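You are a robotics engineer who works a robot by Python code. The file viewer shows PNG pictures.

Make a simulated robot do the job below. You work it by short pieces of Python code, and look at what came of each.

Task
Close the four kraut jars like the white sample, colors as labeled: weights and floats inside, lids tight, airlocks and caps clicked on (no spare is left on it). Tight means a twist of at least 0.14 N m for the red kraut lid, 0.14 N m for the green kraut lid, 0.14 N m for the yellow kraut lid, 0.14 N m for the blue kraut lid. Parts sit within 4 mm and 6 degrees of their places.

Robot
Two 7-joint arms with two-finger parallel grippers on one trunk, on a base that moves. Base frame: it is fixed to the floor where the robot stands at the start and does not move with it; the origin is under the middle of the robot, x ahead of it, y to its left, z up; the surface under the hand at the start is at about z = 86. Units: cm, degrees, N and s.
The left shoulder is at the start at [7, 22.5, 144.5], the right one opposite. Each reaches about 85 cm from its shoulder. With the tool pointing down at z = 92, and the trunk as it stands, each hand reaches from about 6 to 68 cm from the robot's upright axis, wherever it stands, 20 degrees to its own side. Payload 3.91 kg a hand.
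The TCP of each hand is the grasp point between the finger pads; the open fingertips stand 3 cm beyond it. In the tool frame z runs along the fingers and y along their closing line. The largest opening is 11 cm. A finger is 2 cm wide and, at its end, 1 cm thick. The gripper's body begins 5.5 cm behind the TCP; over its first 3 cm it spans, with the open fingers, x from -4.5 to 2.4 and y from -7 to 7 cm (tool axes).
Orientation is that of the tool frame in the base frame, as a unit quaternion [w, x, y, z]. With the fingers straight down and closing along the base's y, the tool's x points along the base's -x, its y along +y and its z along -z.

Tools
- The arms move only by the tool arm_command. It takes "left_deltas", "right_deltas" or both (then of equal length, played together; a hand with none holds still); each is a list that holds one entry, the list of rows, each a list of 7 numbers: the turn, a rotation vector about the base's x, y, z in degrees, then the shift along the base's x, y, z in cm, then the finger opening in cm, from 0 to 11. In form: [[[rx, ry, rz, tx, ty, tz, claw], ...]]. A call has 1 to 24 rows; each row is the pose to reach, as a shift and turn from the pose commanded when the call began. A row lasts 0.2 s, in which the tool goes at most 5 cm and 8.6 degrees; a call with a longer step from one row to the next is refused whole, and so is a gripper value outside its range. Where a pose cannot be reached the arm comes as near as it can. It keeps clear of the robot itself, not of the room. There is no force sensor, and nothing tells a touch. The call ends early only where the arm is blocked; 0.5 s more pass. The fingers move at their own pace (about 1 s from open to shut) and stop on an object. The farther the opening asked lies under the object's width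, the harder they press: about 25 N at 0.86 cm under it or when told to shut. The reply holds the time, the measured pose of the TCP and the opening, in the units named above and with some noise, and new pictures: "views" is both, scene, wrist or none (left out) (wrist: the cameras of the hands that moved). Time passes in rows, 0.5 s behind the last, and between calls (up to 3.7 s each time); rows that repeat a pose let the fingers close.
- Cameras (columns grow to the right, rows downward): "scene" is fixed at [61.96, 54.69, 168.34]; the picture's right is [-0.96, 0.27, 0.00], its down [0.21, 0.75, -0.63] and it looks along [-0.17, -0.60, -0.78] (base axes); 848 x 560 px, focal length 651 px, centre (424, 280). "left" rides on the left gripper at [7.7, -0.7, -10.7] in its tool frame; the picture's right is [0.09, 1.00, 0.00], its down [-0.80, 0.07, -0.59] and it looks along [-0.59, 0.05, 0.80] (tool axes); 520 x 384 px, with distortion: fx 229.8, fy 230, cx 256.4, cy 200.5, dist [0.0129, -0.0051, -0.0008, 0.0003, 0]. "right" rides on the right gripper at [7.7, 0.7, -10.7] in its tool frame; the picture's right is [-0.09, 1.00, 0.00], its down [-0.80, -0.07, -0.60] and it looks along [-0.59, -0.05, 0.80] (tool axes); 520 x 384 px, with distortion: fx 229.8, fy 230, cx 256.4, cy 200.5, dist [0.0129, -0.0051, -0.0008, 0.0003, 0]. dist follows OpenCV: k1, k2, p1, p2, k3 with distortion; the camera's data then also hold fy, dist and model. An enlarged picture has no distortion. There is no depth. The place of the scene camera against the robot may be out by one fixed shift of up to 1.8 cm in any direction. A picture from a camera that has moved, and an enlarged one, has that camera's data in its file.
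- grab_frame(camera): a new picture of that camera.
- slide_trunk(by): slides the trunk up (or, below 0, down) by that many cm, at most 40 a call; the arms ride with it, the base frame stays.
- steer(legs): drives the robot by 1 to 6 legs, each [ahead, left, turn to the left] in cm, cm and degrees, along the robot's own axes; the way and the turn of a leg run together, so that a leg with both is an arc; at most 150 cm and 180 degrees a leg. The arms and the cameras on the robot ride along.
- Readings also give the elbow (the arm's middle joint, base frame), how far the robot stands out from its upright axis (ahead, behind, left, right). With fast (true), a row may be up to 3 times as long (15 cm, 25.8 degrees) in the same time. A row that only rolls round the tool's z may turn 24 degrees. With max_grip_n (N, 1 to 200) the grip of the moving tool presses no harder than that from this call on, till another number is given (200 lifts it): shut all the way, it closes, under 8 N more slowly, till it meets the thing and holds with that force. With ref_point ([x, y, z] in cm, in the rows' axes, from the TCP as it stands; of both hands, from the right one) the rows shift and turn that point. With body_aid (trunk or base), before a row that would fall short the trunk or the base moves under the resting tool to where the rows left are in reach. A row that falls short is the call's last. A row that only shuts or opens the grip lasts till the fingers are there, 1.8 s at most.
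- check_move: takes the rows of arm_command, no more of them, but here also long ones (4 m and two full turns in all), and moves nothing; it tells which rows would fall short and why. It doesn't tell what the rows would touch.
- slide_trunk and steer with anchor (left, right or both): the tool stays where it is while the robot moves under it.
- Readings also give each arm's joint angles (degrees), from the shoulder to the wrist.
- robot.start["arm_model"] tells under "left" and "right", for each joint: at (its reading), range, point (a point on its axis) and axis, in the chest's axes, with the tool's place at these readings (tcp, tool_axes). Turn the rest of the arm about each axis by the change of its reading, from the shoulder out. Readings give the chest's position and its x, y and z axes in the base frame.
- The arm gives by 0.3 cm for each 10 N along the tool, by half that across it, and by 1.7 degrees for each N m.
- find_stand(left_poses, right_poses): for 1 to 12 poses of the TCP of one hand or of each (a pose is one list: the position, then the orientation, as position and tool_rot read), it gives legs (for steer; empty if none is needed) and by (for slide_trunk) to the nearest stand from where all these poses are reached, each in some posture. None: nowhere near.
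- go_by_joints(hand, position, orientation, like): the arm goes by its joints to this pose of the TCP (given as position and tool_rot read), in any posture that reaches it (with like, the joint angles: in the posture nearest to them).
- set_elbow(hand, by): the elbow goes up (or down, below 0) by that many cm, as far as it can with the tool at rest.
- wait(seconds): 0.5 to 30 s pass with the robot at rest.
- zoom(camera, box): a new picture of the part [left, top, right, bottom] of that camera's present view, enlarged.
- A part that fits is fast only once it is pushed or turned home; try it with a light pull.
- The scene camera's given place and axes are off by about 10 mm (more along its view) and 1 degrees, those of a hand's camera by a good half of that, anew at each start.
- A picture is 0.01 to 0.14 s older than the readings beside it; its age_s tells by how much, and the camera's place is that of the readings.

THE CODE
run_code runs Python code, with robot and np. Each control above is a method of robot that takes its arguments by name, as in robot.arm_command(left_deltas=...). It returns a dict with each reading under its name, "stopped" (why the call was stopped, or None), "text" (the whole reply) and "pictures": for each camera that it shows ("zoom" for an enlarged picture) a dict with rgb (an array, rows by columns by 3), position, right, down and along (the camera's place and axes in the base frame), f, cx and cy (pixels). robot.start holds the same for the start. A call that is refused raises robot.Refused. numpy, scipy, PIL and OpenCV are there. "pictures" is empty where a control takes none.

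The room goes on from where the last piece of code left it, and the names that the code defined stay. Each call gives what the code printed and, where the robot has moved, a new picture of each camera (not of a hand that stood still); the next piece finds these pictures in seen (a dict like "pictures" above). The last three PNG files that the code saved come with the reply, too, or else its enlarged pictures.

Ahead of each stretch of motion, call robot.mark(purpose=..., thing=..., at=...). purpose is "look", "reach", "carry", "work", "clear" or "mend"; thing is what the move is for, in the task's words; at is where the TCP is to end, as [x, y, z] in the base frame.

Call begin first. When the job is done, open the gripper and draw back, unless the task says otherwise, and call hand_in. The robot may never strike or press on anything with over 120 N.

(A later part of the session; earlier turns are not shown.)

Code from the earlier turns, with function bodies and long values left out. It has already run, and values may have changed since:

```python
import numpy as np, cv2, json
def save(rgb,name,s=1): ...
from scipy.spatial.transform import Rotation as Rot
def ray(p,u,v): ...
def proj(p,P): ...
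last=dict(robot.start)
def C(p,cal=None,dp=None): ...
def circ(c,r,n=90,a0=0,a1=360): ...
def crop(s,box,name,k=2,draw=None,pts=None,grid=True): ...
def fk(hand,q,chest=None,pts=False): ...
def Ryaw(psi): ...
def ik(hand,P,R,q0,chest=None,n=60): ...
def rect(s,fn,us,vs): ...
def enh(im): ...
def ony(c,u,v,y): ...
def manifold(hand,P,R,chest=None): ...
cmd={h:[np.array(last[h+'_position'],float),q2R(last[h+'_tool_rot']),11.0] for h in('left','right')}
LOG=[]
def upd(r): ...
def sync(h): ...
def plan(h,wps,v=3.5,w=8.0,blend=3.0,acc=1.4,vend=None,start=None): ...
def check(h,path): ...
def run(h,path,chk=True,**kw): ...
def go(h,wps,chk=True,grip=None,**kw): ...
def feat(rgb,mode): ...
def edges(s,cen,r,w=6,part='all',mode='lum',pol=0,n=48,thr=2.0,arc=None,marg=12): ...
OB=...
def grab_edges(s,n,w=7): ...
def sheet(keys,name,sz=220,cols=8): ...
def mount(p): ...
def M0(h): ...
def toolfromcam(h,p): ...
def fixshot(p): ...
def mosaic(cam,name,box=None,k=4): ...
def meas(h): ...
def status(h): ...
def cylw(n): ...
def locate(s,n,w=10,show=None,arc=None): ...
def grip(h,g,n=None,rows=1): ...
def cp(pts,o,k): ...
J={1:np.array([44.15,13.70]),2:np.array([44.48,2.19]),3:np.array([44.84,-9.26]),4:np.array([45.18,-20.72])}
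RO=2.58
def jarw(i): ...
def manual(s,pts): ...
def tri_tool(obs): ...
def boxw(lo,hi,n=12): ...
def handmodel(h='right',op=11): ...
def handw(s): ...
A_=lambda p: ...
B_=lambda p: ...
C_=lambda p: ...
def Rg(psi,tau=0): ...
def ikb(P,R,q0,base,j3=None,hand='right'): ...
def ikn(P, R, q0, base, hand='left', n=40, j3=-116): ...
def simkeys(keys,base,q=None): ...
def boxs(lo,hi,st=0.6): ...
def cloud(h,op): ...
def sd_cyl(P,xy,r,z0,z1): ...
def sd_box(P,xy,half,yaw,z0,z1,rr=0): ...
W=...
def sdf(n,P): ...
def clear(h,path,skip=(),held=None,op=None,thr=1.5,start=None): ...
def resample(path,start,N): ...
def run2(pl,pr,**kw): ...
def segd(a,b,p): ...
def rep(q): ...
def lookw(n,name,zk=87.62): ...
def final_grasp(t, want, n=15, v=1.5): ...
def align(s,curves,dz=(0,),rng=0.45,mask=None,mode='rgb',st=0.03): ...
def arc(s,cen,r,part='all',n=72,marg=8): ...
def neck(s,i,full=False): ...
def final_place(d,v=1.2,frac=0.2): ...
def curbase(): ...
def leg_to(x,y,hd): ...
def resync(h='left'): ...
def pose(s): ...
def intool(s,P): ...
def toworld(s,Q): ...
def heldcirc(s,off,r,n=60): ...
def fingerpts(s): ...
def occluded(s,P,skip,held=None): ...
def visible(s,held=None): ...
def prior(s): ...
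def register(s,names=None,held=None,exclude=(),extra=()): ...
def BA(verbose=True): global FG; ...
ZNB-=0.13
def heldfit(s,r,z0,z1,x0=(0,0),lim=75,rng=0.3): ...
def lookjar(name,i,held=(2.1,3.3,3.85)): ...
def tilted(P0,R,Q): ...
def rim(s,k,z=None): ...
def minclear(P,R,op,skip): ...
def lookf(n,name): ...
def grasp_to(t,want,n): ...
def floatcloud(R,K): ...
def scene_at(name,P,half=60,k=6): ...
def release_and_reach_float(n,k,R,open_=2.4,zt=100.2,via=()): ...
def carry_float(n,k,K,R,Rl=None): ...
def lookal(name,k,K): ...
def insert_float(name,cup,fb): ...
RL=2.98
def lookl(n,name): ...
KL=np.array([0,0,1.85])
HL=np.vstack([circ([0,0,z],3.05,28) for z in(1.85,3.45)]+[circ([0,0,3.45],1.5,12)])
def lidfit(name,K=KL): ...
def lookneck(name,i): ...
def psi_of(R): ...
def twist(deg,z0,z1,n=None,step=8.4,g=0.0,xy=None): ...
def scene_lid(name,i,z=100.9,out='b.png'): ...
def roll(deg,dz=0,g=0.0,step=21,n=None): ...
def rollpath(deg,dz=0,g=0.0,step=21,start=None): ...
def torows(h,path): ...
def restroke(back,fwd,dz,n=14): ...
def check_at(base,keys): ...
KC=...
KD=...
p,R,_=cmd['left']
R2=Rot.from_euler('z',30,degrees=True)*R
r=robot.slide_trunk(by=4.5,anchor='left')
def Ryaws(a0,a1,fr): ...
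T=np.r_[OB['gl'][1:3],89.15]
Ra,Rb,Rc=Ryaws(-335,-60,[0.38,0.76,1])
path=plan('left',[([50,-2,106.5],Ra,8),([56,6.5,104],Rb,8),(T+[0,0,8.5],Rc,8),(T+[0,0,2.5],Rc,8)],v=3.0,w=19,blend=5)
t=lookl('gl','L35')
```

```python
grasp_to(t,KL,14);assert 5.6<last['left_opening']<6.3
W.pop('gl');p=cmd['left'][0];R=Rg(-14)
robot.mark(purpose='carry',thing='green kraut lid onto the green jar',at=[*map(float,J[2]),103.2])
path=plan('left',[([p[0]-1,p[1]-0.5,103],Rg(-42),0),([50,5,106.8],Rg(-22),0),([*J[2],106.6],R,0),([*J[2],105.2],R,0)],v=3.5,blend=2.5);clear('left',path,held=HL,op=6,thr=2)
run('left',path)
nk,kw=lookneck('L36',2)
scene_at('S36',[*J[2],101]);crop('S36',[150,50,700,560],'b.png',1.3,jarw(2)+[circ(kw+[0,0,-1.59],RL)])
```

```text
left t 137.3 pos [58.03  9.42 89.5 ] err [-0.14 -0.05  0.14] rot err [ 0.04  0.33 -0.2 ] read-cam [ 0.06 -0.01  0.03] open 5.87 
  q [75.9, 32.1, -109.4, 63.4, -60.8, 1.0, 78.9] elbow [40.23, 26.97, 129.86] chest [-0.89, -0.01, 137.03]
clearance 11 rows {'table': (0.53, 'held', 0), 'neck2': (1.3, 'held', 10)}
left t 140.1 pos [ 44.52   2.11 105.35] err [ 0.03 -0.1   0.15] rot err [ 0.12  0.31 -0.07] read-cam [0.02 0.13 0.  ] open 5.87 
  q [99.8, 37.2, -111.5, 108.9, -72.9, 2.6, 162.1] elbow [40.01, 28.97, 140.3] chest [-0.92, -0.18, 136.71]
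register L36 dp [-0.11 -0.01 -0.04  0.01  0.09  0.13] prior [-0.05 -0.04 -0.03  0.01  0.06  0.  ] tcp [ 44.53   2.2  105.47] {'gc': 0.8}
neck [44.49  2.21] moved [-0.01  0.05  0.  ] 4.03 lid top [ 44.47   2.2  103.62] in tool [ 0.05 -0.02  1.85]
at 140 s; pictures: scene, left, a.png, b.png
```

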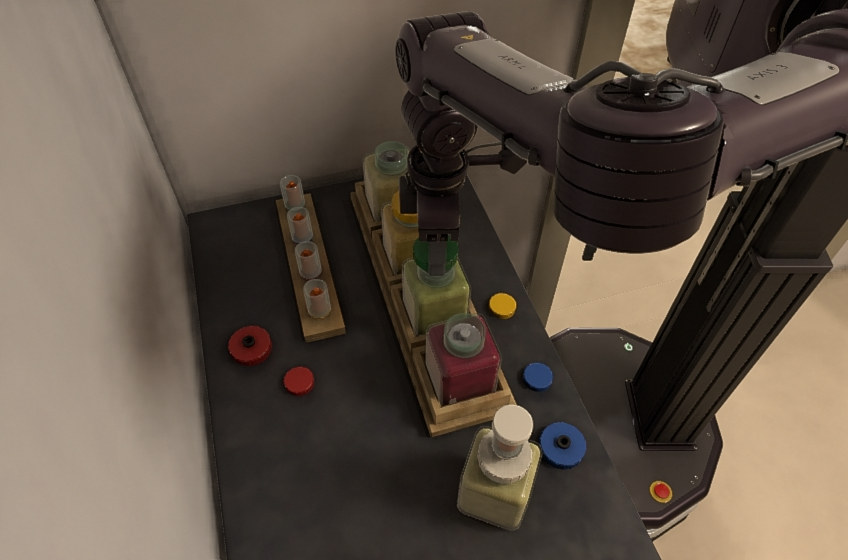

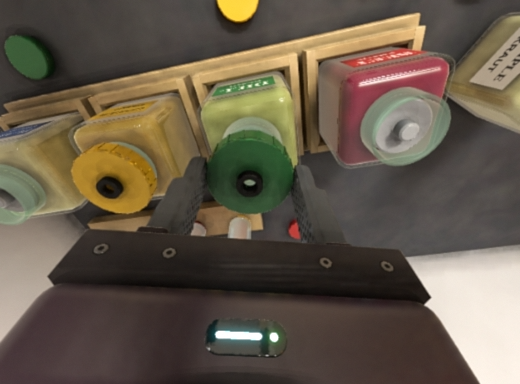

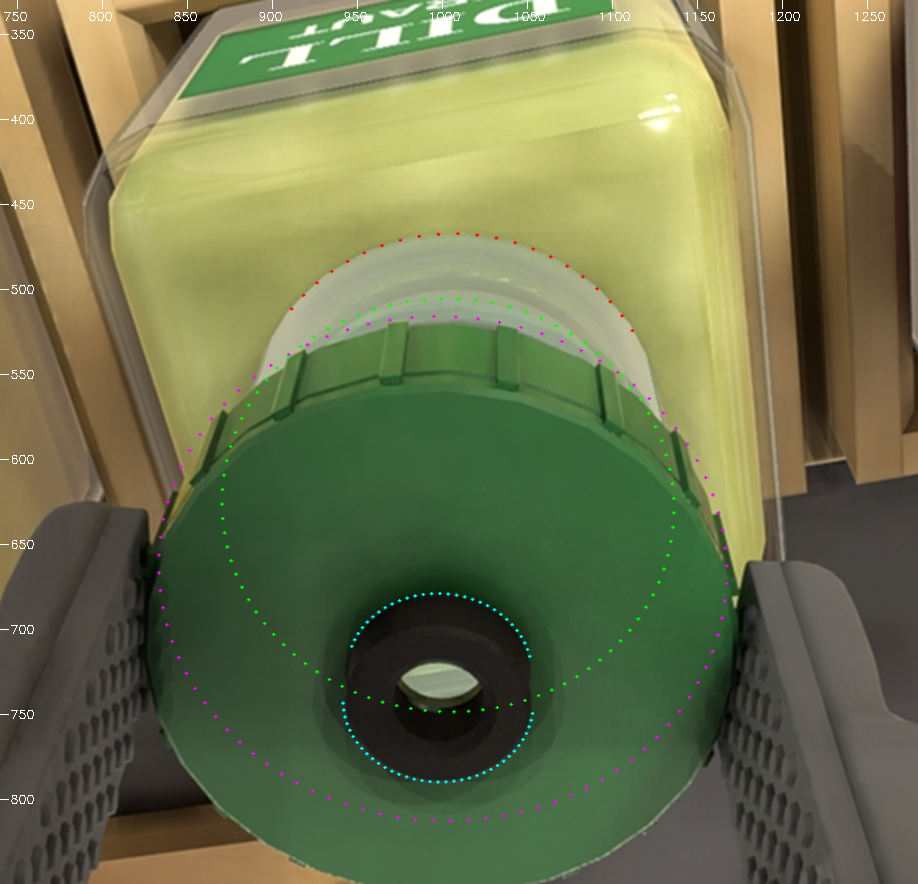

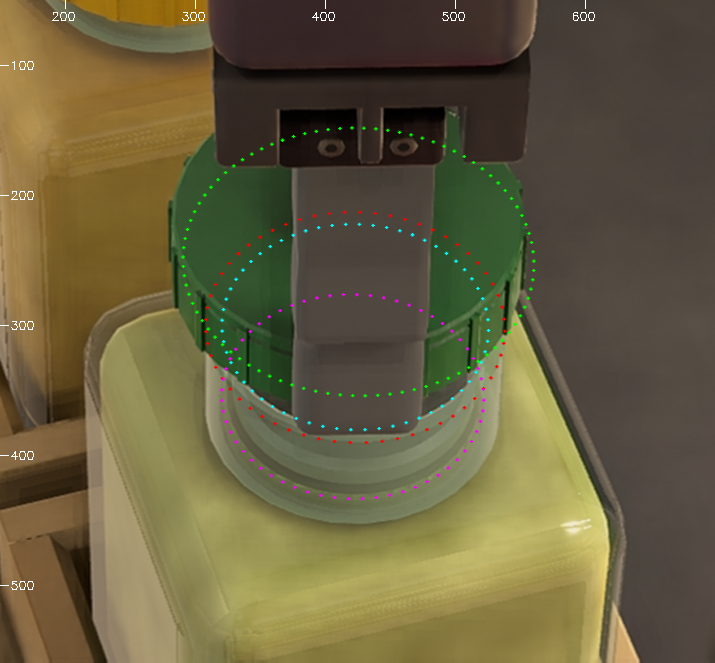

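```python
def scene_heldlid(s,kw):
    d,v,P=align(s,[arc(s,kw+[0,0,-0.1],2.95,(85,130)),arc(s,kw+[0,0,-1.57],2.95,(25,80))],rng=0.45);return d,v,P
d,v,P=scene_heldlid('S36',kw);print(d,v)
q=proj(C('S36'),kw+d)[0];o,dr=ray(C('S36'),*q);kw2=o+dr*(kw[1]-o[1])/dr[1];print('lid top by scene',kw2)
final_place([J[2][0]-kw2[0],nk[1]-kw[1],101.41-0.2-kw2[2]],v=1.2,frac=0.2)
mosaic('left','L37',[185,80,320,215]);scene_at('S37',[*J[2],101])
a=crop('L37',[0,10,540,530],None,1.5);b=crop('S37',[150,40,700,560],None,1.5,[circ([*J[2],ZNB],RO,30),circ([*J[2],101.41-1.59],RL,30)])
save(np.hstack([a,b]),'a.png')
```

```text
[0.29 0.27 0.  ] 3.92
lid top by scene [ 44.68   2.2  103.3 ]
left t 141.2 pos [ 44.26   2.24 103.37] err [-0.04 -0.04  0.26] rot err [-0.05 -0.22 -0.04] read-cam [0.11 0.03 0.17] open 5.87 
  q [97.4, 36.9, -113.2, 108.3, -70.3, -0.5, 161.6] elbow [40.23, 28.96, 139.63] chest [-0.96, -0.06, 137.18]
at 141 s; pictures: scene, left, a.png
```

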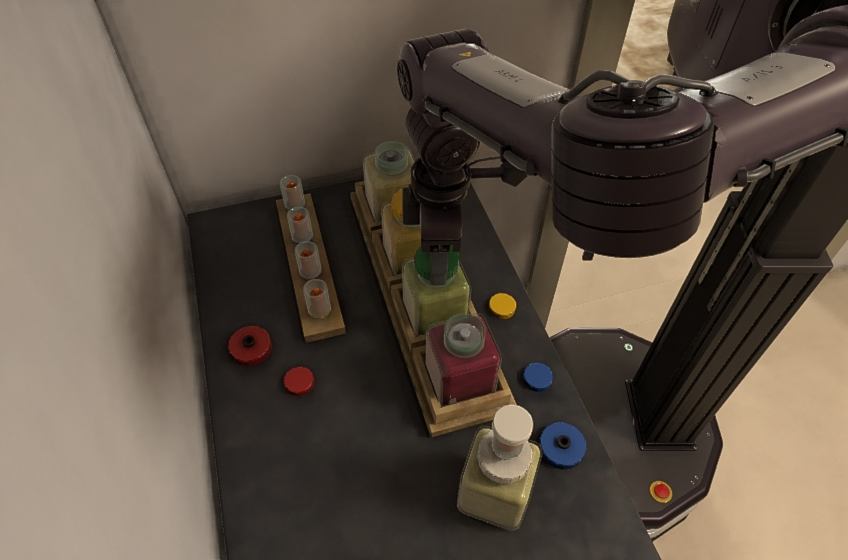

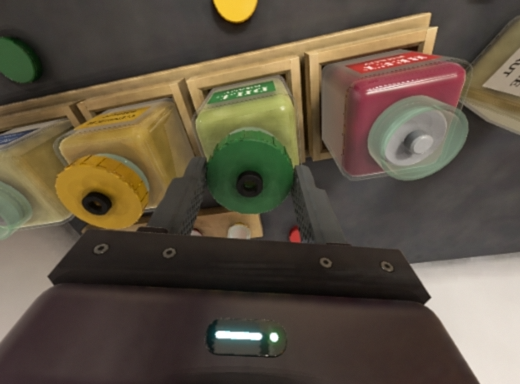

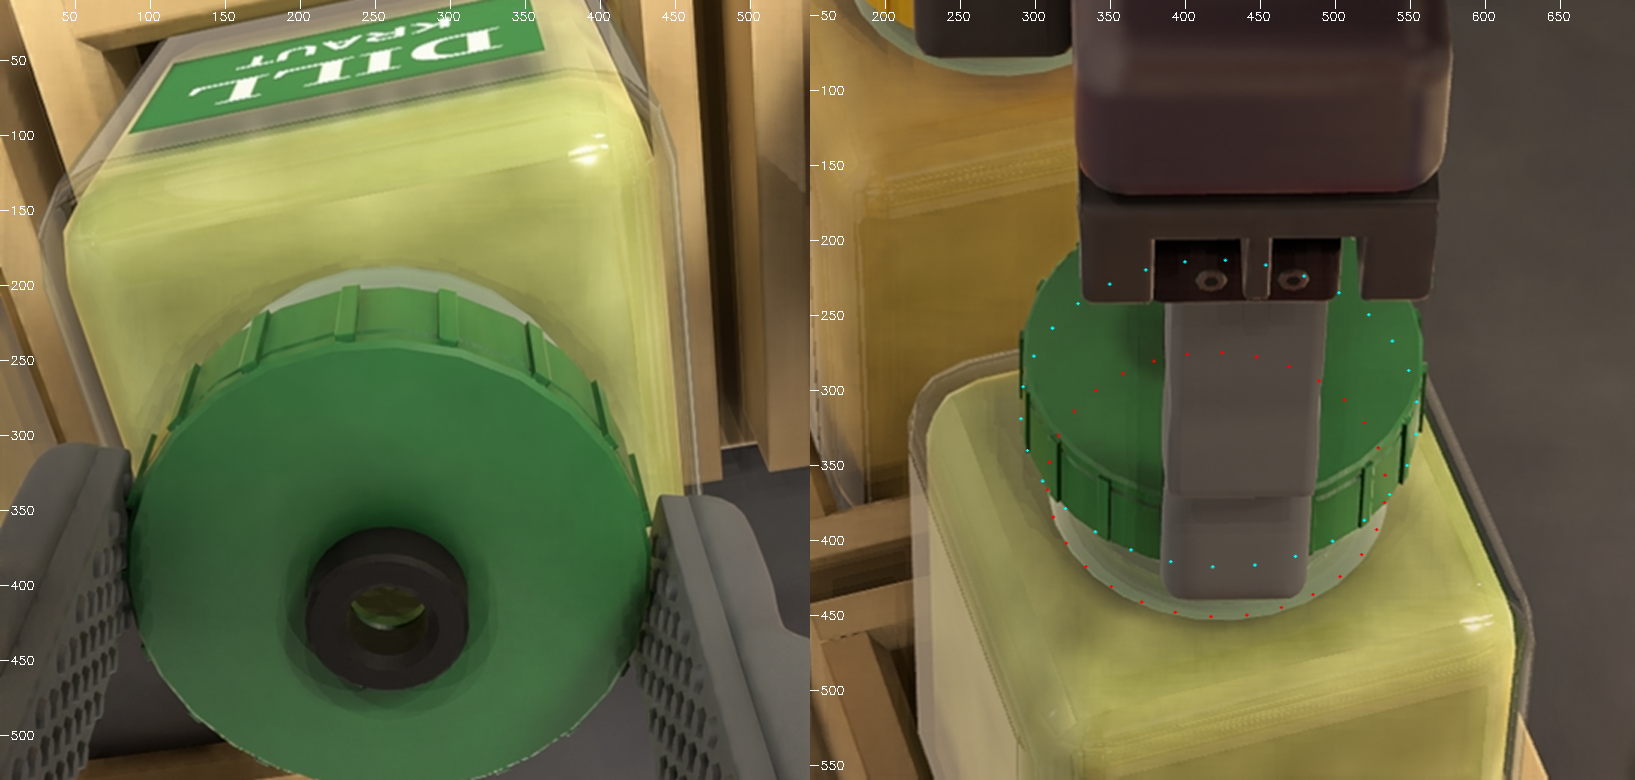

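```python
PITCH=0.4
def helix(deg,off=(0,0),g=0.0,step=20,dz0=0,start=None,lead=True):
    p,R,_=cmd['left'] if start is None else start;s=np.sign(deg);tot=abs(deg)
    head=[8,15] if tot>60 else [];tail=[14,7] if tot>60 else [];rem=tot-sum(head)-sum(tail);N=int(np.ceil(rem/(step if tot>60 else 7)))
    ax=p+np.r_[off,0];path=[]
    for a in np.cumsum(head+[rem/N]*N+tail):
        Q=Rot.from_euler('z',s*a,degrees=True);path.append((ax+Q.apply(p-ax)+[0,0,dz0+(s*a/360*PITCH if lead else 0)],Q*R,g))
    return path
robot.mark(purpose='work',thing='green kraut lid, screw tight',at=[*map(float,J[2]),102.6])
path=helix(-322,(0.13,-0.03));clear('left',path,op=5.9,skip=('neck2',),thr=2)
run('left',path,fast=True)
mosaic('left','L38',[185,80,320,215]);scene_lid('S38',2,out=None)
a=crop('L38',[0,10,540,530],None,1.5);b=crop('S38',[150,40,700,560],None,1.5,[circ([*J[2],ZNB],RO,30),circ([*J[2],101.05-1.59],RL,30)])
save(np.hstack([a,b]),'a.png')
```

```text
clearance 18 rows {'jar2': (1.35, 'tip', 17)}
left t 145.1 pos [ 44.43   2.12 103.06] err [ 0.11 -0.07  0.32] rot err [ 0.13 -0.31  0.03] read-cam [-0.01  0.09  0.09] open 5.87 
  q [111.1, 29.5, -131.1, 110.3, -55.9, 7.0, -154.2] elbow [39.96, 25.91, 144.79] chest [-0.94, -0.23, 136.85]
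scene: grommet base at y of jar [ 44.47   2.21 101.03] 3.61
at 145 s; pictures: scene, left, a.png
```

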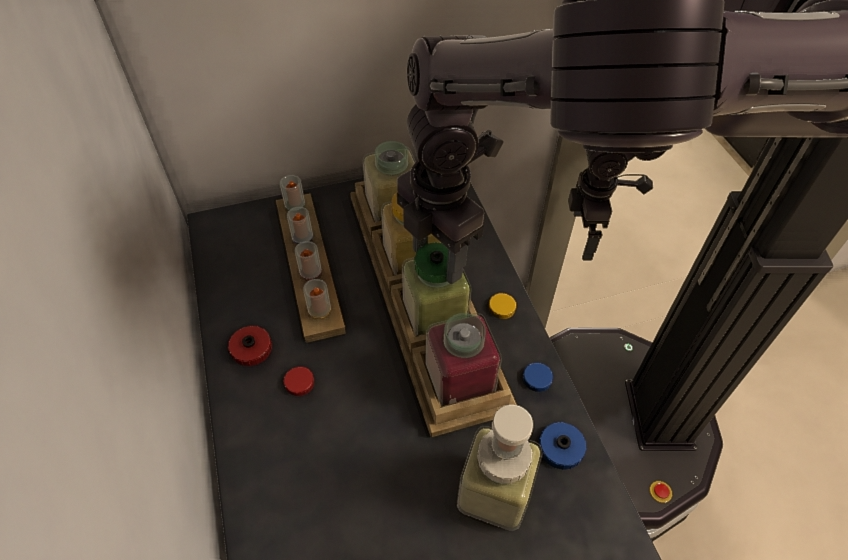

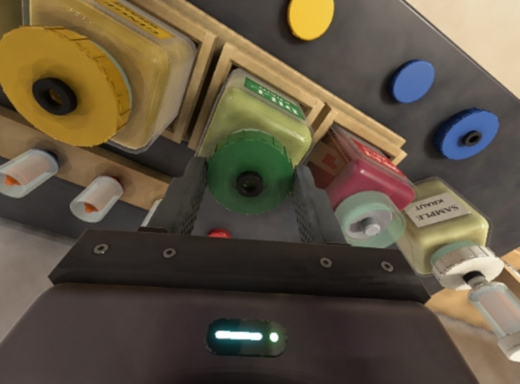

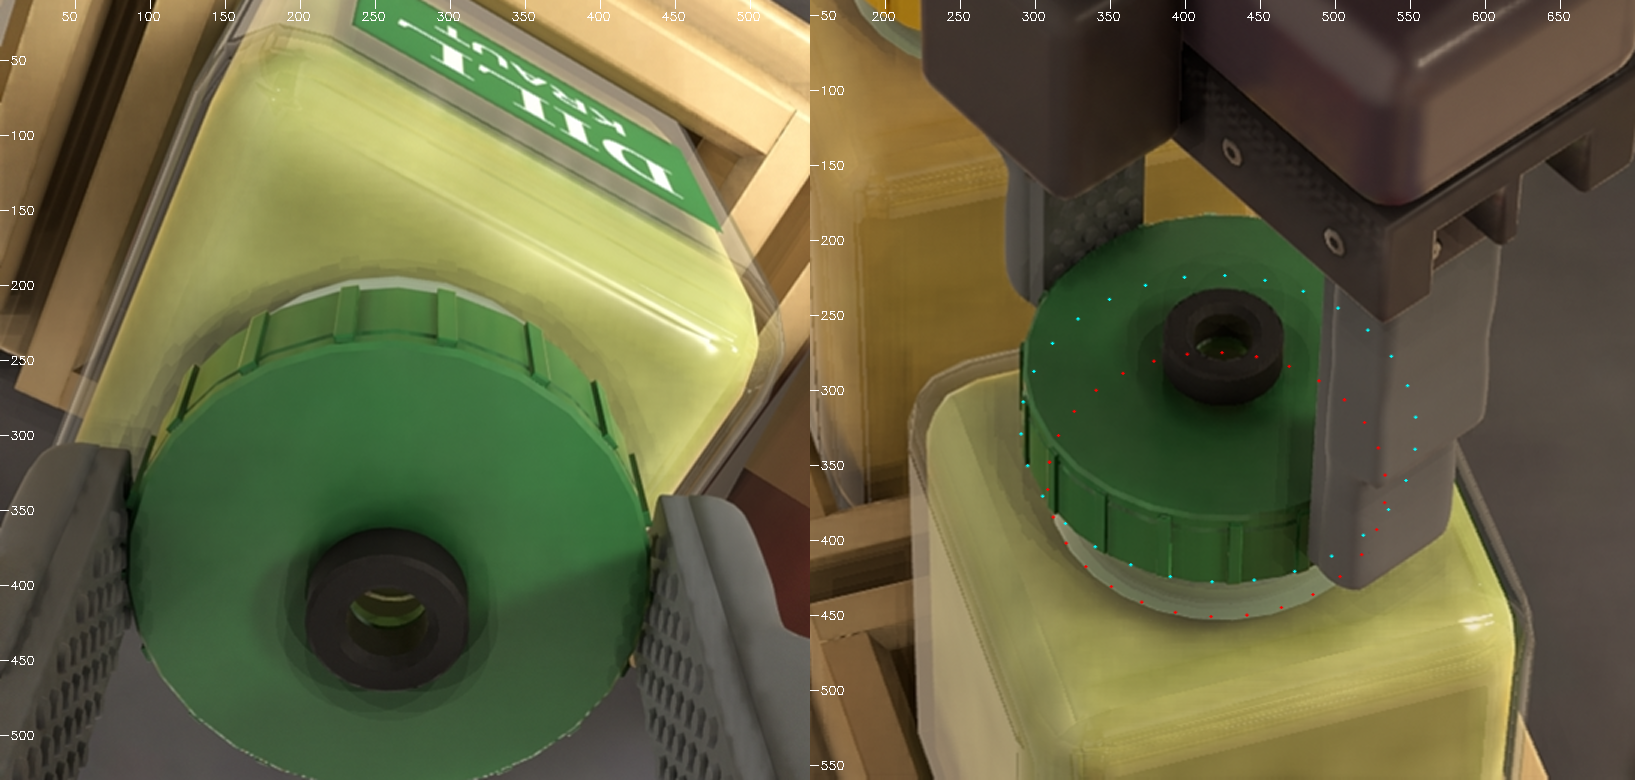

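```python
def second_stroke(i,xy,zcmd,tag,back=280,fwd=240):
    p,R,_=cmd['left'];p2=np.r_[xy,zcmd]
    path=[(p.copy(),R,7.3)]+helix(back,g=7.3,step=23,start=[p2,R,7.3],lead=False)
    path+=[(path[-1][0],path[-1][1],0.0)]
    run('left',path,max_grip_n=14,fast=True);assert 5.6<last['left_opening']<6.2
    run('left',helix(-fwd),fast=True)
    scene_at('Sa'+tag,[*J[i],101]);mosaic('left','La'+tag,[185,80,320,215])
    run('left',helix(-30,lead=False))
    scene_lid('Sb'+tag,i,out=None);mosaic('left','Lb'+tag,[185,80,320,215])
    save(np.hstack([crop('La'+tag,[0,10,540,400],None,1.5),crop('Lb'+tag,[0,10,540,400],None,1.5)]),'a.png')
    D=[circ([*J[i],100.8-1.59],RL,18)]
    save(np.hstack([crop('Sa'+tag,[200,150,700,560],None,1.7,D),crop('Sb'+tag,[200,150,700,560],None,1.7,D)]),'b.png')
second_stroke(2,[44.43,2.24],102.6,'g')
```

```text
left t 149.6 pos [ 44.4    2.28 102.75] err [-0.03  0.04  0.15] rot err [ 0.04  0.08 -0.03] read-cam [-0.01 -0.1   0.04] open 5.85 
  q [91.9, 37.6, -108.2, 106.4, -73.3, -3.3, 117.6] elbow [40.26, 29.28, 137.77] chest [-0.9, 0.01, 137.41]
left t 153.2 pos [ 44.35   2.02 102.51] err [-0.08 -0.22  0.17] rot err [0.04 0.17 0.39] read-cam [0.07 0.26 0.02] open 5.79 
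  q [106.9, 30.9, -128.0, 108.6, -58.1, 5.0, -115.9] elbow [40.29, 26.38, 143.71] chest [-0.93, 0.02, 137.4]
left t 155.0 pos [ 44.52   2.29 102.53] err [0.09 0.05 0.2 ] rot err [ 0.09 -0.13  0.58] read-cam [-0.09 -0.07  0.06] open 5.86 
  q [107.4, 30.8, -128.3, 108.8, -58.0, 5.1, -145.6] elbow [40.31, 26.33, 143.8] chest [-0.88, -0.08, 137.26]
scene: grommet base at y of jar [ 44.5    2.21 100.8 ] 3.68
at 155 s; pictures: scene, left, a.png, b.png
```

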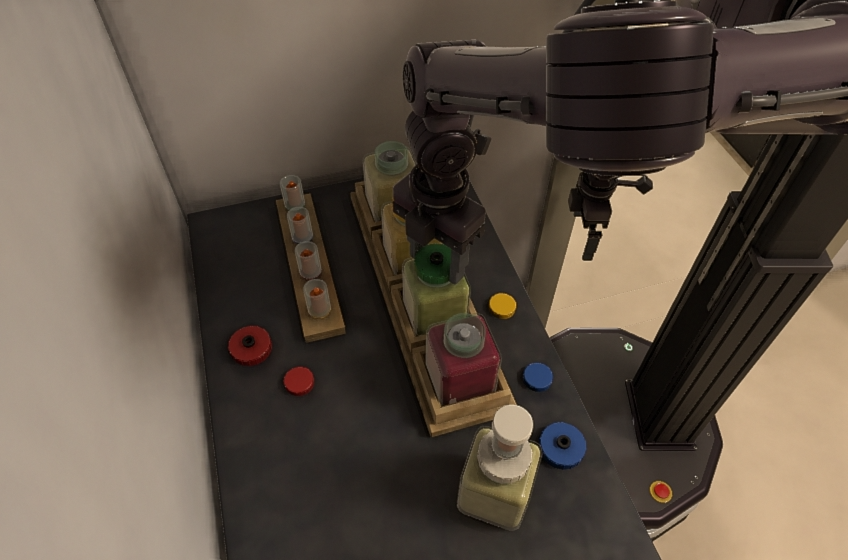

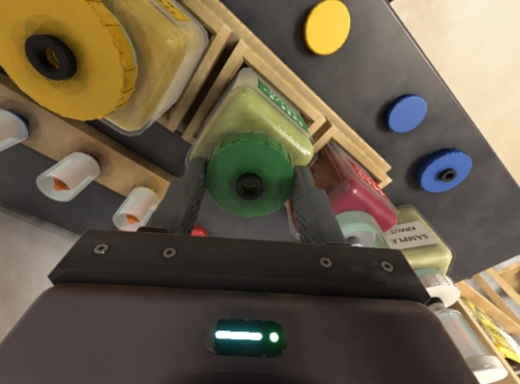

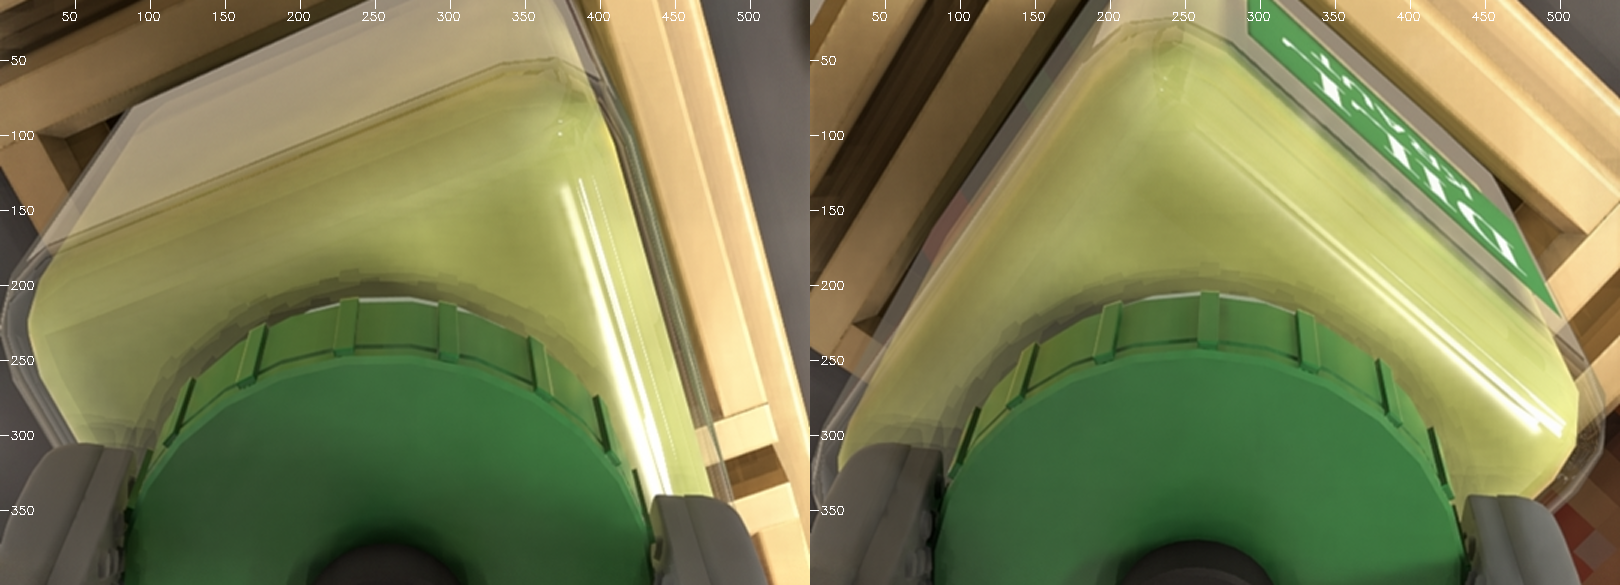

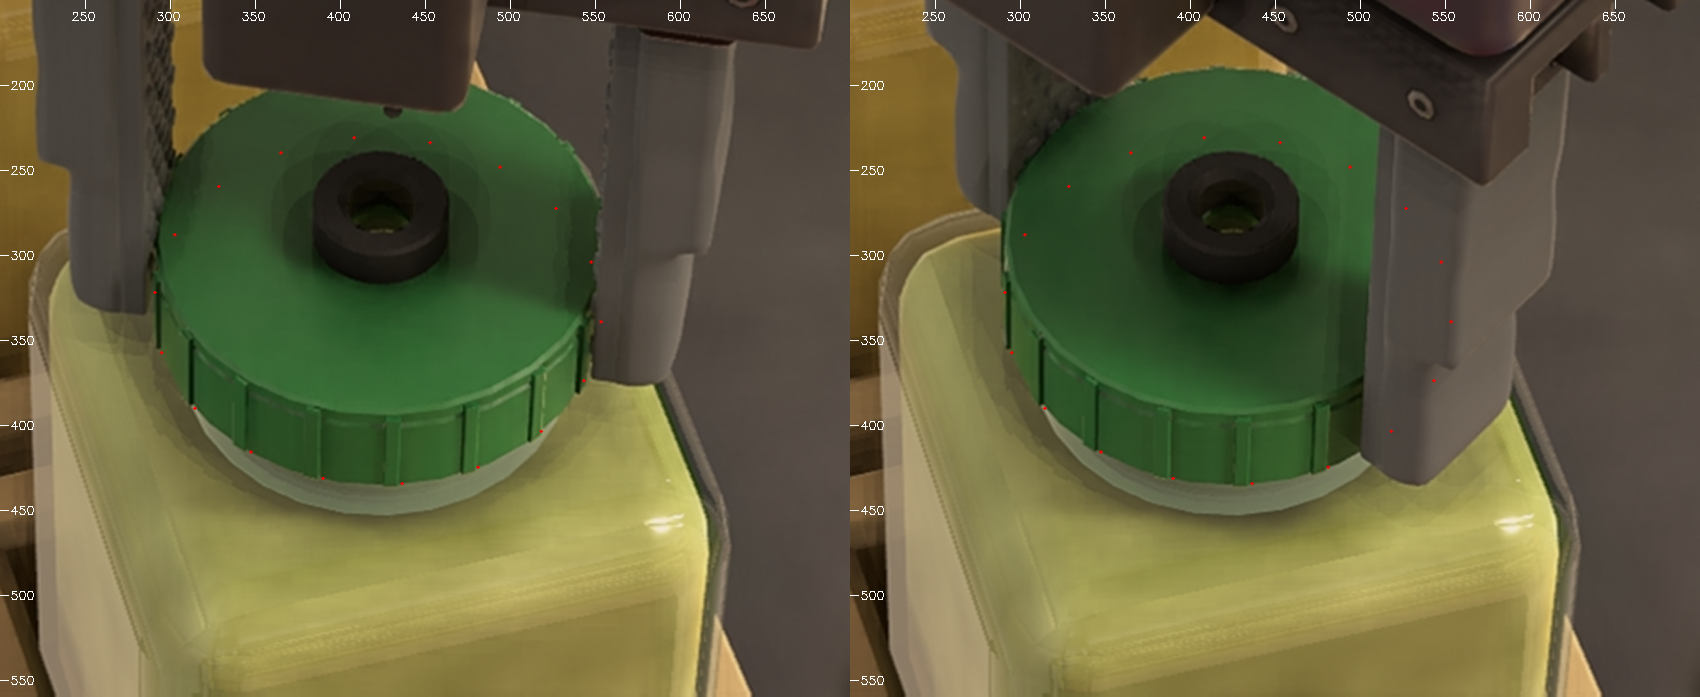

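```python
W['neck2']=('c',J[2],3.05,98,100.8);W['grom2']=('c',J[2],0.9,100,101.35)
W['sample']=('b',[44.4,29.57],[3.95,3.95],52,86,96.5,0.8)
T=np.r_[OB['bl'][1:3],89.2]
print([(psi,minclear(T,Rg(psi),7.6,('bl','table'))) for psi in range(-100,40,10)])
crop('S7',[1200,1130,1780,1640],'a.png',1.6,[np.vstack([[44.4,29.57,z]+Rot.from_euler('z',52,degrees=True).apply(boxw([-3.95,-3.95,0],[3.95,3.95,0])) for z in(85.9,96.2)])])
print(psi_of(cmd['left'][1]))
```

```text
[(-100, (0.73, 'sample', 'rail')), (-90, (0.22, 'sample', 'rail')), (-80, (0.53, 'sample', 'rail')), (-70, (0.7, 'sample', 'rail')), (-60, (0.7, 'sample', 'rail')), (-50, (0.53, 'sample', 'rail')), (-40, (0.21, 'sample', 'rail')), (-30, (0.71, 'sample', 'rail')), (-20, (1.64, 'sample', 'rail')), (-10, (1.37, 'sample', 'box')), (0, (1.06, 'sample', 'box')), (10, (1.28, 'sample', 'box')), (20, (1.5, 'sample', 'box')), (30, (1.5, 'sample', 'box'))]
33.9999999999999
at 155 s; pictures: a.png
```

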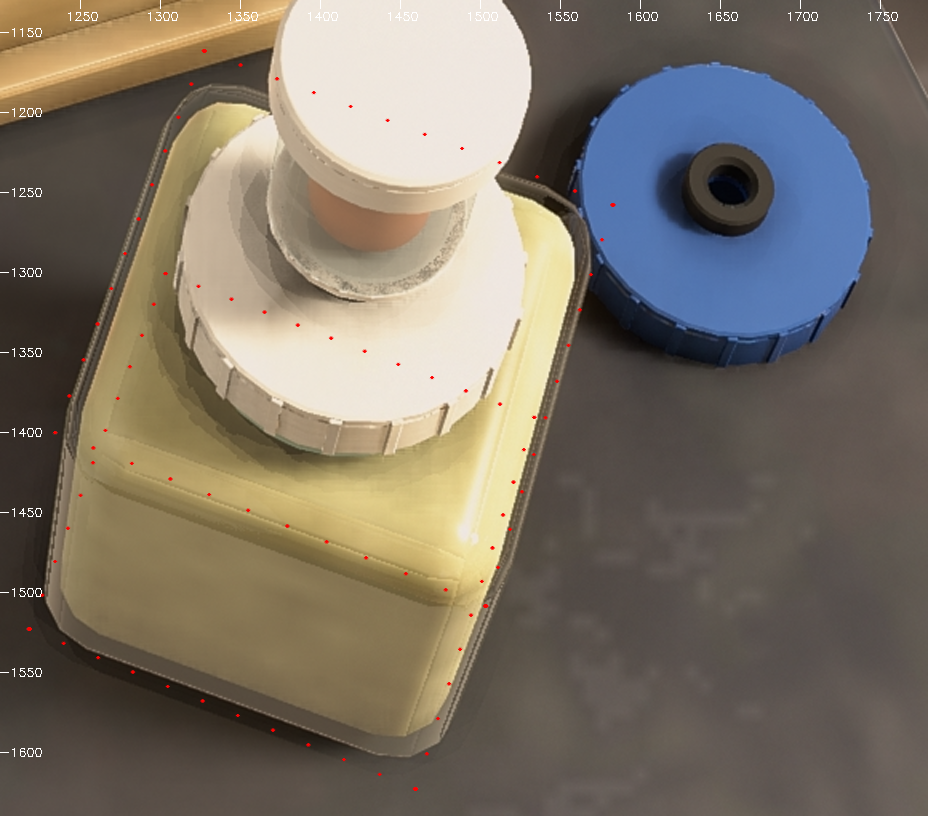

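```python
p,R,_=cmd['left'];Ra,Rb,Rc,Rd=Ryaws(-326,-17,[0.16,0.5,0.88,1])
path=plan('left',[(p+[0,0,4.3],Ra,7.8),([39,10,106.5],Rb,7.8),([33.8,22,102.5],Rc,7.8),(T+[0,0,8],Rd,7.8),(T+[0,0,2.4],Rd,7.8)],v=3.0,w=19,blend=2.5,start=[p,R,7.8])
clear('left',path,thr=3,start=[p,R,7.8]);t_=check('left',path+[(T,Rd,7.8)]);print(t_);assert 'every row' in t_
robot.mark(purpose='clear',thing='green kraut lid',at=[float(p[0]),float(p[1]),106.6])
run('left',[(p.copy(),R,7.8)],False)
robot.mark(purpose='reach',thing='blue kraut lid',at=[float(a) for a in T])
run('left',path,fast=True)
t=lookl('bl','L39')
```

```text
clearance 20 rows {'neck2': (0.76, 'tip', 1), 'neck1': (1.16, 'tip', 11), 'bl': (1.22, 'tip', 19), 'jar2': (1.31, 'tip', 0), 'sample': (1.93, 'rail', 19), 'jar1': (2.33, 'tip', 13), 'table': (2.6, 'tip', 19), 'grom2': (2.91, 'tip', 1)}
every row is in reach
left t 156.2 pos [ 44.35   2.2  102.35] err [-0.08 -0.04  0.01] rot err [ 0.12  0.03 -0.03] read-cam [0.01 0.11 0.09] open 7.76 
  q [107.3, 30.8, -128.5, 109.0, -57.8, 5.0, -146.0] elbow [40.31, 26.33, 143.8] chest [-0.87, -0.08, 137.25]
left t 161.2 pos [33.94 26.14 91.8 ] err [0.16 0.1  0.2 ] rot err [-0.04 -0.07  0.02] read-cam [-0.19  0.07  0.04] open 7.76 
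  q [79.2, 84.6, -123.9, 121.6, -50.2, -22.6, 117.5] elbow [23.7, 46.89, 135.23] chest [-0.97, 0.11, 137.34]
register L39 dp [-0.04 -0.   -0.02 -0.16  0.04 -0.03] prior [-0.04 -0.01 -0.02 -0.1   0.03  0.02] tcp [33.78 26.18 91.77] {'bl': 0.3}
bl [33.79 26.05] n 41 med 0.25
lid top in tool [-0.04 -0.12  4.3 ] outline says [-0.1   0.02  0.  ] 3.9
at 161 s; pictures: scene, left, a.png
```

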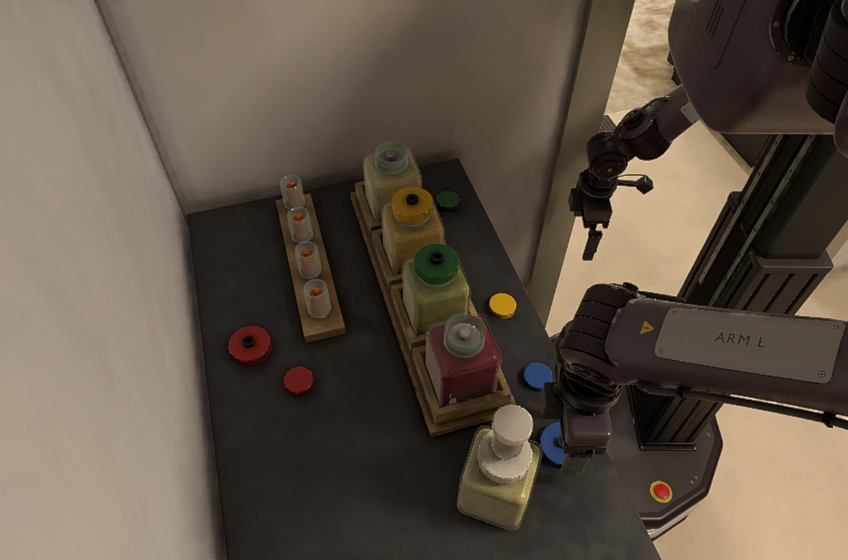

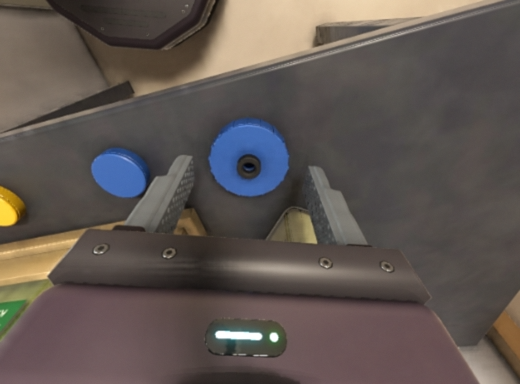

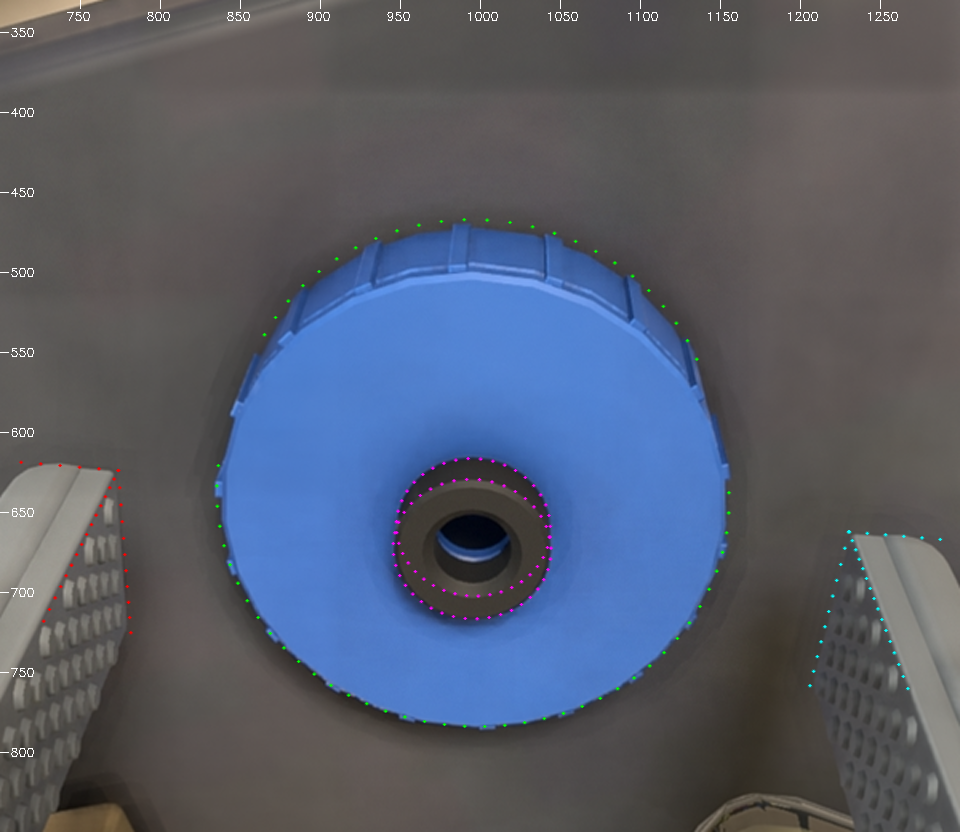

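```python
grasp_to(t,KL,14);assert 5.6<last['left_opening']<6.3
W.pop('bl');p=cmd['left'][0];R=Rg(-20)
robot.mark(purpose='carry',thing='blue kraut lid onto the blue jar',at=[*map(float,J[4]),103.2])
path=plan('left',[([p[0]-0.5,p[1]-0.5,98],Rg(-18),0),([35.5,6,106.5],Rg(-32),0),([41,-15,107.3],Rg(-26),0),([*J[4],106.8],R,0),([*J[4],105.2],R,0)],v=4,blend=3);clear('left',path,held=HL,op=6,thr=2.5)
run('left',path)
def lookneck2(name,i):
    nk,kw=lookneck(name,i);s='S'+name[1:];scene_at(s,[*J[i],101])
    d,v,P=scene_heldlid(s,kw);q=proj(C(s),kw+d)[0];o,dr=ray(C(s),*q);kw2=o+dr*(kw[1]-o[1])/dr[1];print('lid top by scene',kw2,v)
    crop(s,[150,0,700,560],'b.png',1.4,jarw(i)[:1]+[P,circ([*J[i],ZNB],RO,30)]);return nk,kw,kw2
nk,kw,kw2=lookneck2('L40',4)
```

```text
left t 164.5 pos [33.71 25.97 89.23] err [-0.08  0.05  0.08] rot err [-0.06  0.12 -0.11] read-cam [ 0.09 -0.07  0.15] open 5.83 
  q [75.6, 80.7, -125.0, 117.9, -45.1, -22.8, 116.8] elbow [25.19, 46.42, 134.52] chest [-0.97, 0.09, 137.34]
clearance 18 rows {'table': (0.35, 'held', 0), 'neck4': (1.3, 'held', 17), 'sample': (1.87, 'rail', 0)}
left t 169.2 pos [ 45.09 -20.81 105.47] err [-0.06  0.02  0.27] rot err [-0.13  0.05 -0.11] read-cam [-0.04 -0.01 -0.08] open 5.83 
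  q [94.6, -7.1, -110.0, 64.4, -73.0, 12.8, 158.0] elbow [38.56, 6.39, 139.05] chest [-0.96, -0.12, 137.7]
register L40 dp [-0.06 -0.   -0.03 -0.04 -0.03 -0.1 ] prior [-0.   -0.07 -0.02 -0.02 -0.   -0.04] tcp [ 45.05 -20.84 105.37] {'rl': 0.2, 'rc': 0.3}
neck [ 45.15 -20.83] moved [-0.04  0.05  0.  ] 5.24 lid top [ 45.05 -20.85 103.52] in tool [-0.   -0.01  1.85]
lid top by scene [ 45.08 -20.85 103.45] 4.68
at 169 s; pictures: scene, left, a.png, b.png
```

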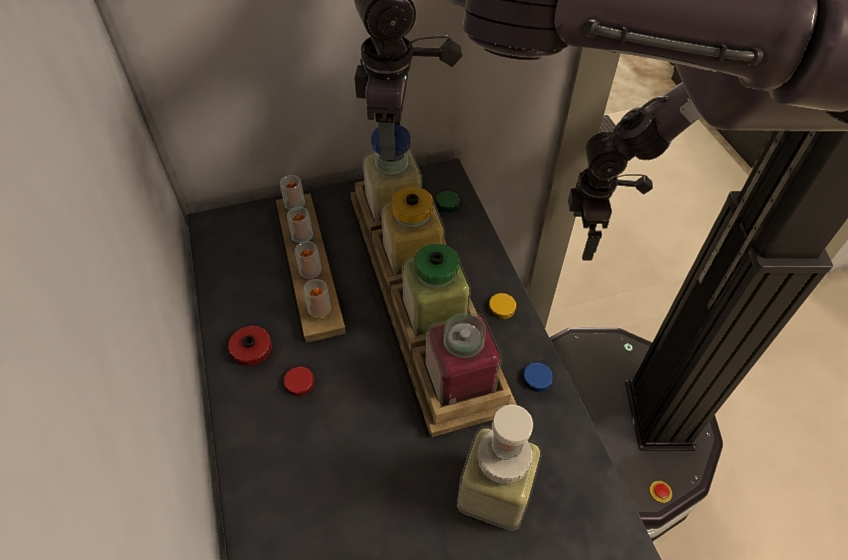

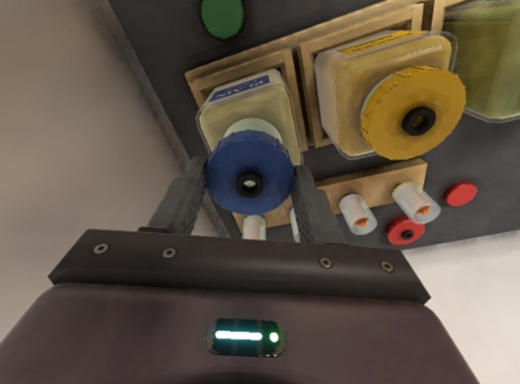

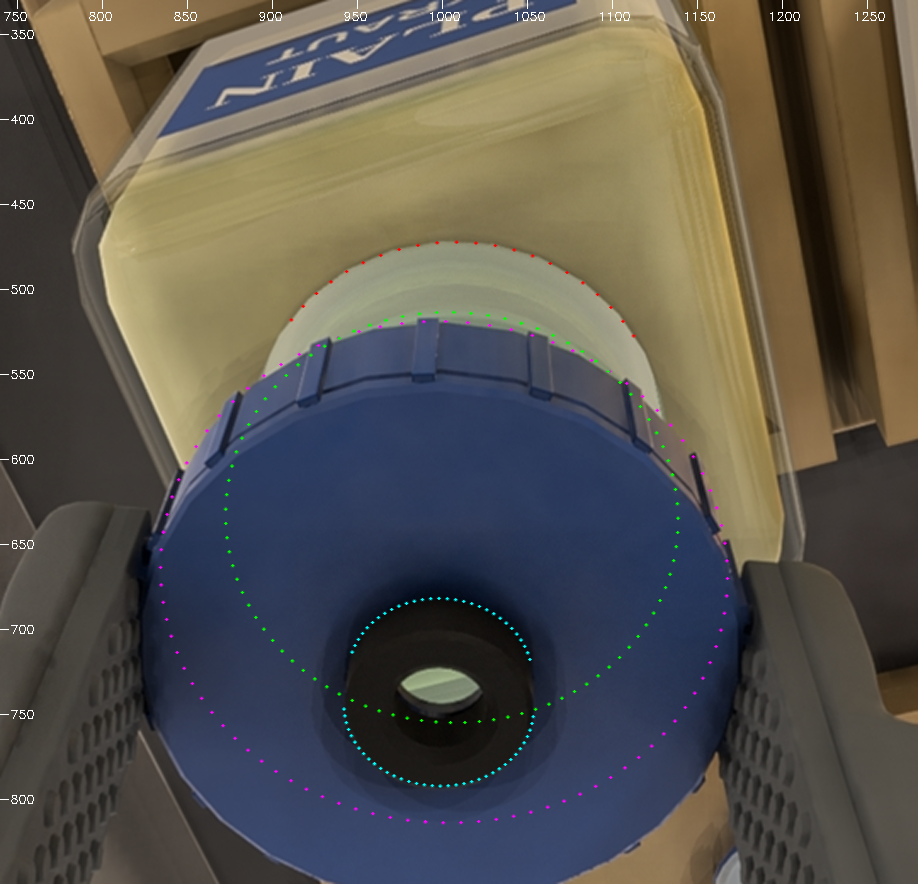

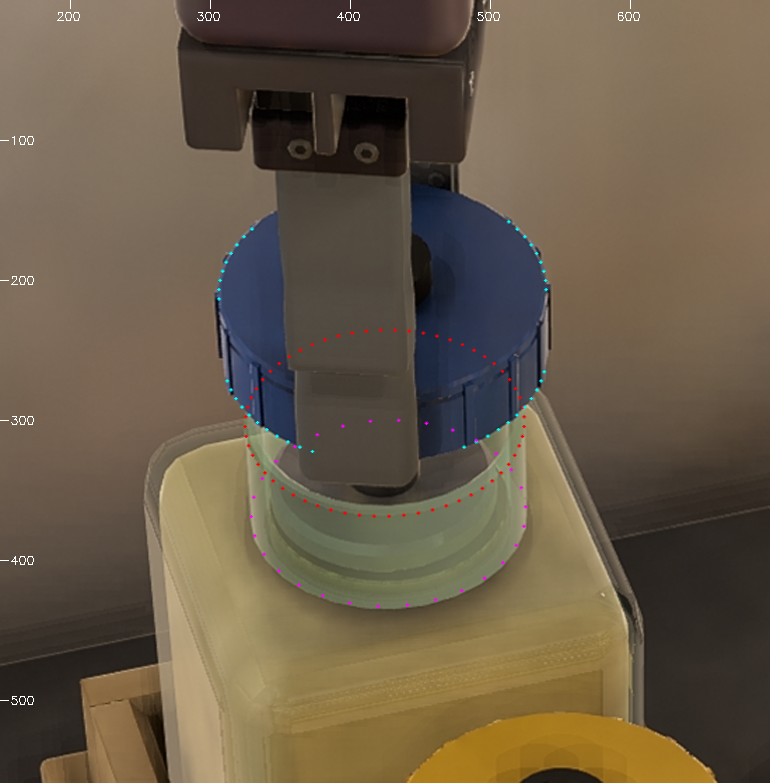

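```python
import inspect
print(cmd['left'][0],psi_of(cmd['left'][1]),cmd['left'][2]); print(kw,kw2,nk)
print(W.keys())
```

```text
[ 45.15 -20.83 105.2 ] -20.0 0.0
[ 45.05 -20.85 103.52] [ 45.08 -20.85 103.45] [ 45.11 -20.79 100.29]
dict_keys(['table', 'wall', 'back', 'shelf', 'rack', 'board', 'sample', 'sample_lid', 'sample_top', 'jar1', 'neck1', 'jar2', 'neck2', 'jar3', 'neck3', 'jar4', 'neck4', 'ay', 'ar', 'ab', 'ag', 'rl', 'rc', 'bc', 'yc', 'gc', 'grom3', 'grom2'])
at 169 s; pictures: none, as the robot has not moved
```

```python
d=np.array([J[4][0]-kw2[0], nk[1]-kw[1], 101.41-0.2-kw2[2]]);print(d)
p,R,g=cmd['left'];st=[p+d,R,g]
hp=helix(-320,start=st)
clear('left',hp,skip=('neck4','jar4'),op=5.9,start=st,thr=3)
print(check('left',[(st[0],R,g)]+hp))
print(last['left_joint angles'])
print([ (l['clock'],np.round(l['left_position'],2).tolist(),l['left_opening']) for l in LOG[-14:]])
```

```text
[ 0.07  0.07 -2.24]
clearance 18 rows {'wall': (1.88, 'cam', 13)}
every row is in reach
[94.6, -7.1, -110.0, 64.4, -73.0, 12.8, 158.0]
[(128.9, [44.64, -9.4, 107.19], 8.0), (130.2, [44.68, -9.39, 107.14], 8.0), (135.0, [58.22, 9.28, 91.69], 8.0), (137.3, [58.09, 9.41, 89.53], 5.87), (140.1, [44.54, 2.24, 105.35], 5.87), (141.2, [44.37, 2.27, 103.54], 5.87), (145.1, [44.42, 2.21, 103.15], 5.87), (149.6, [44.39, 2.18, 102.79], 5.85), (153.2, [44.42, 2.28, 102.53], 5.79), (155.0, [44.43, 2.22, 102.59], 5.86), (156.2, [44.36, 2.31, 102.44], 7.76), (161.2, [33.75, 26.21, 91.84], 7.76), (164.5, [33.8, 25.9, 89.38], 5.83), (169.2, [45.05, -20.82, 105.39], 5.83)]
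at 169 s; pictures: scene
```

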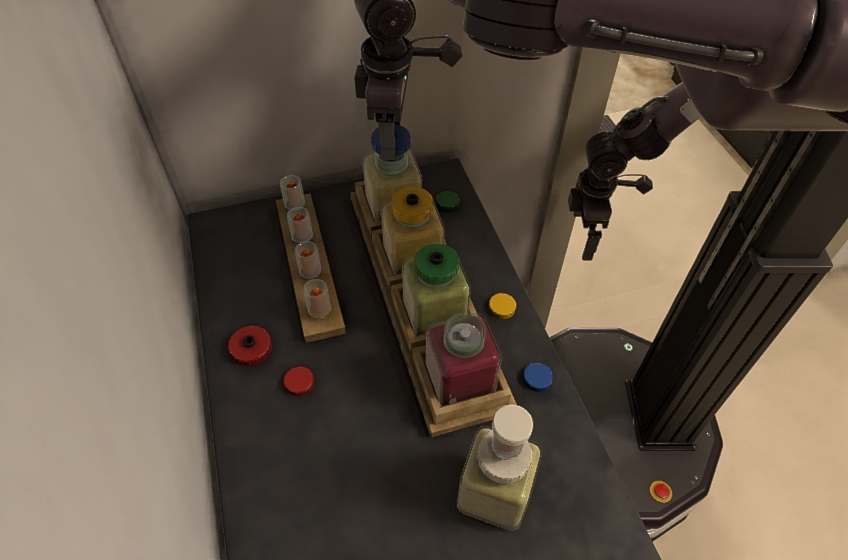

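```python
robot.mark(purpose="carry",thing="blue kraut lid",at=[45.2,-20.8,103.0])
final_place(d)
Pz=scene_lid('S41',4,z=101.4)
mosaic('left','L41',[185,80,320,215]);crop('L41',[0,10,540,400],'a.png',1.5)
```

```text
left t 170.4 pos [ 45.13 -20.7  103.2 ] err [-0.08  0.06  0.25] rot err [-0.12  0.08 -0.05] read-cam [ 0.   -0.09  0.09] open 5.83 
  q [92.1, -7.8, -111.3, 62.4, -71.4, 11.7, 157.2] elbow [38.53, 5.92, 137.94] chest [-0.94, -0.21, 137.64]
scene: grommet base at y of jar [ 45.13 -20.83 101.4 ] 1.42
at 170 s; pictures: scene, left, b.png, a.png
```

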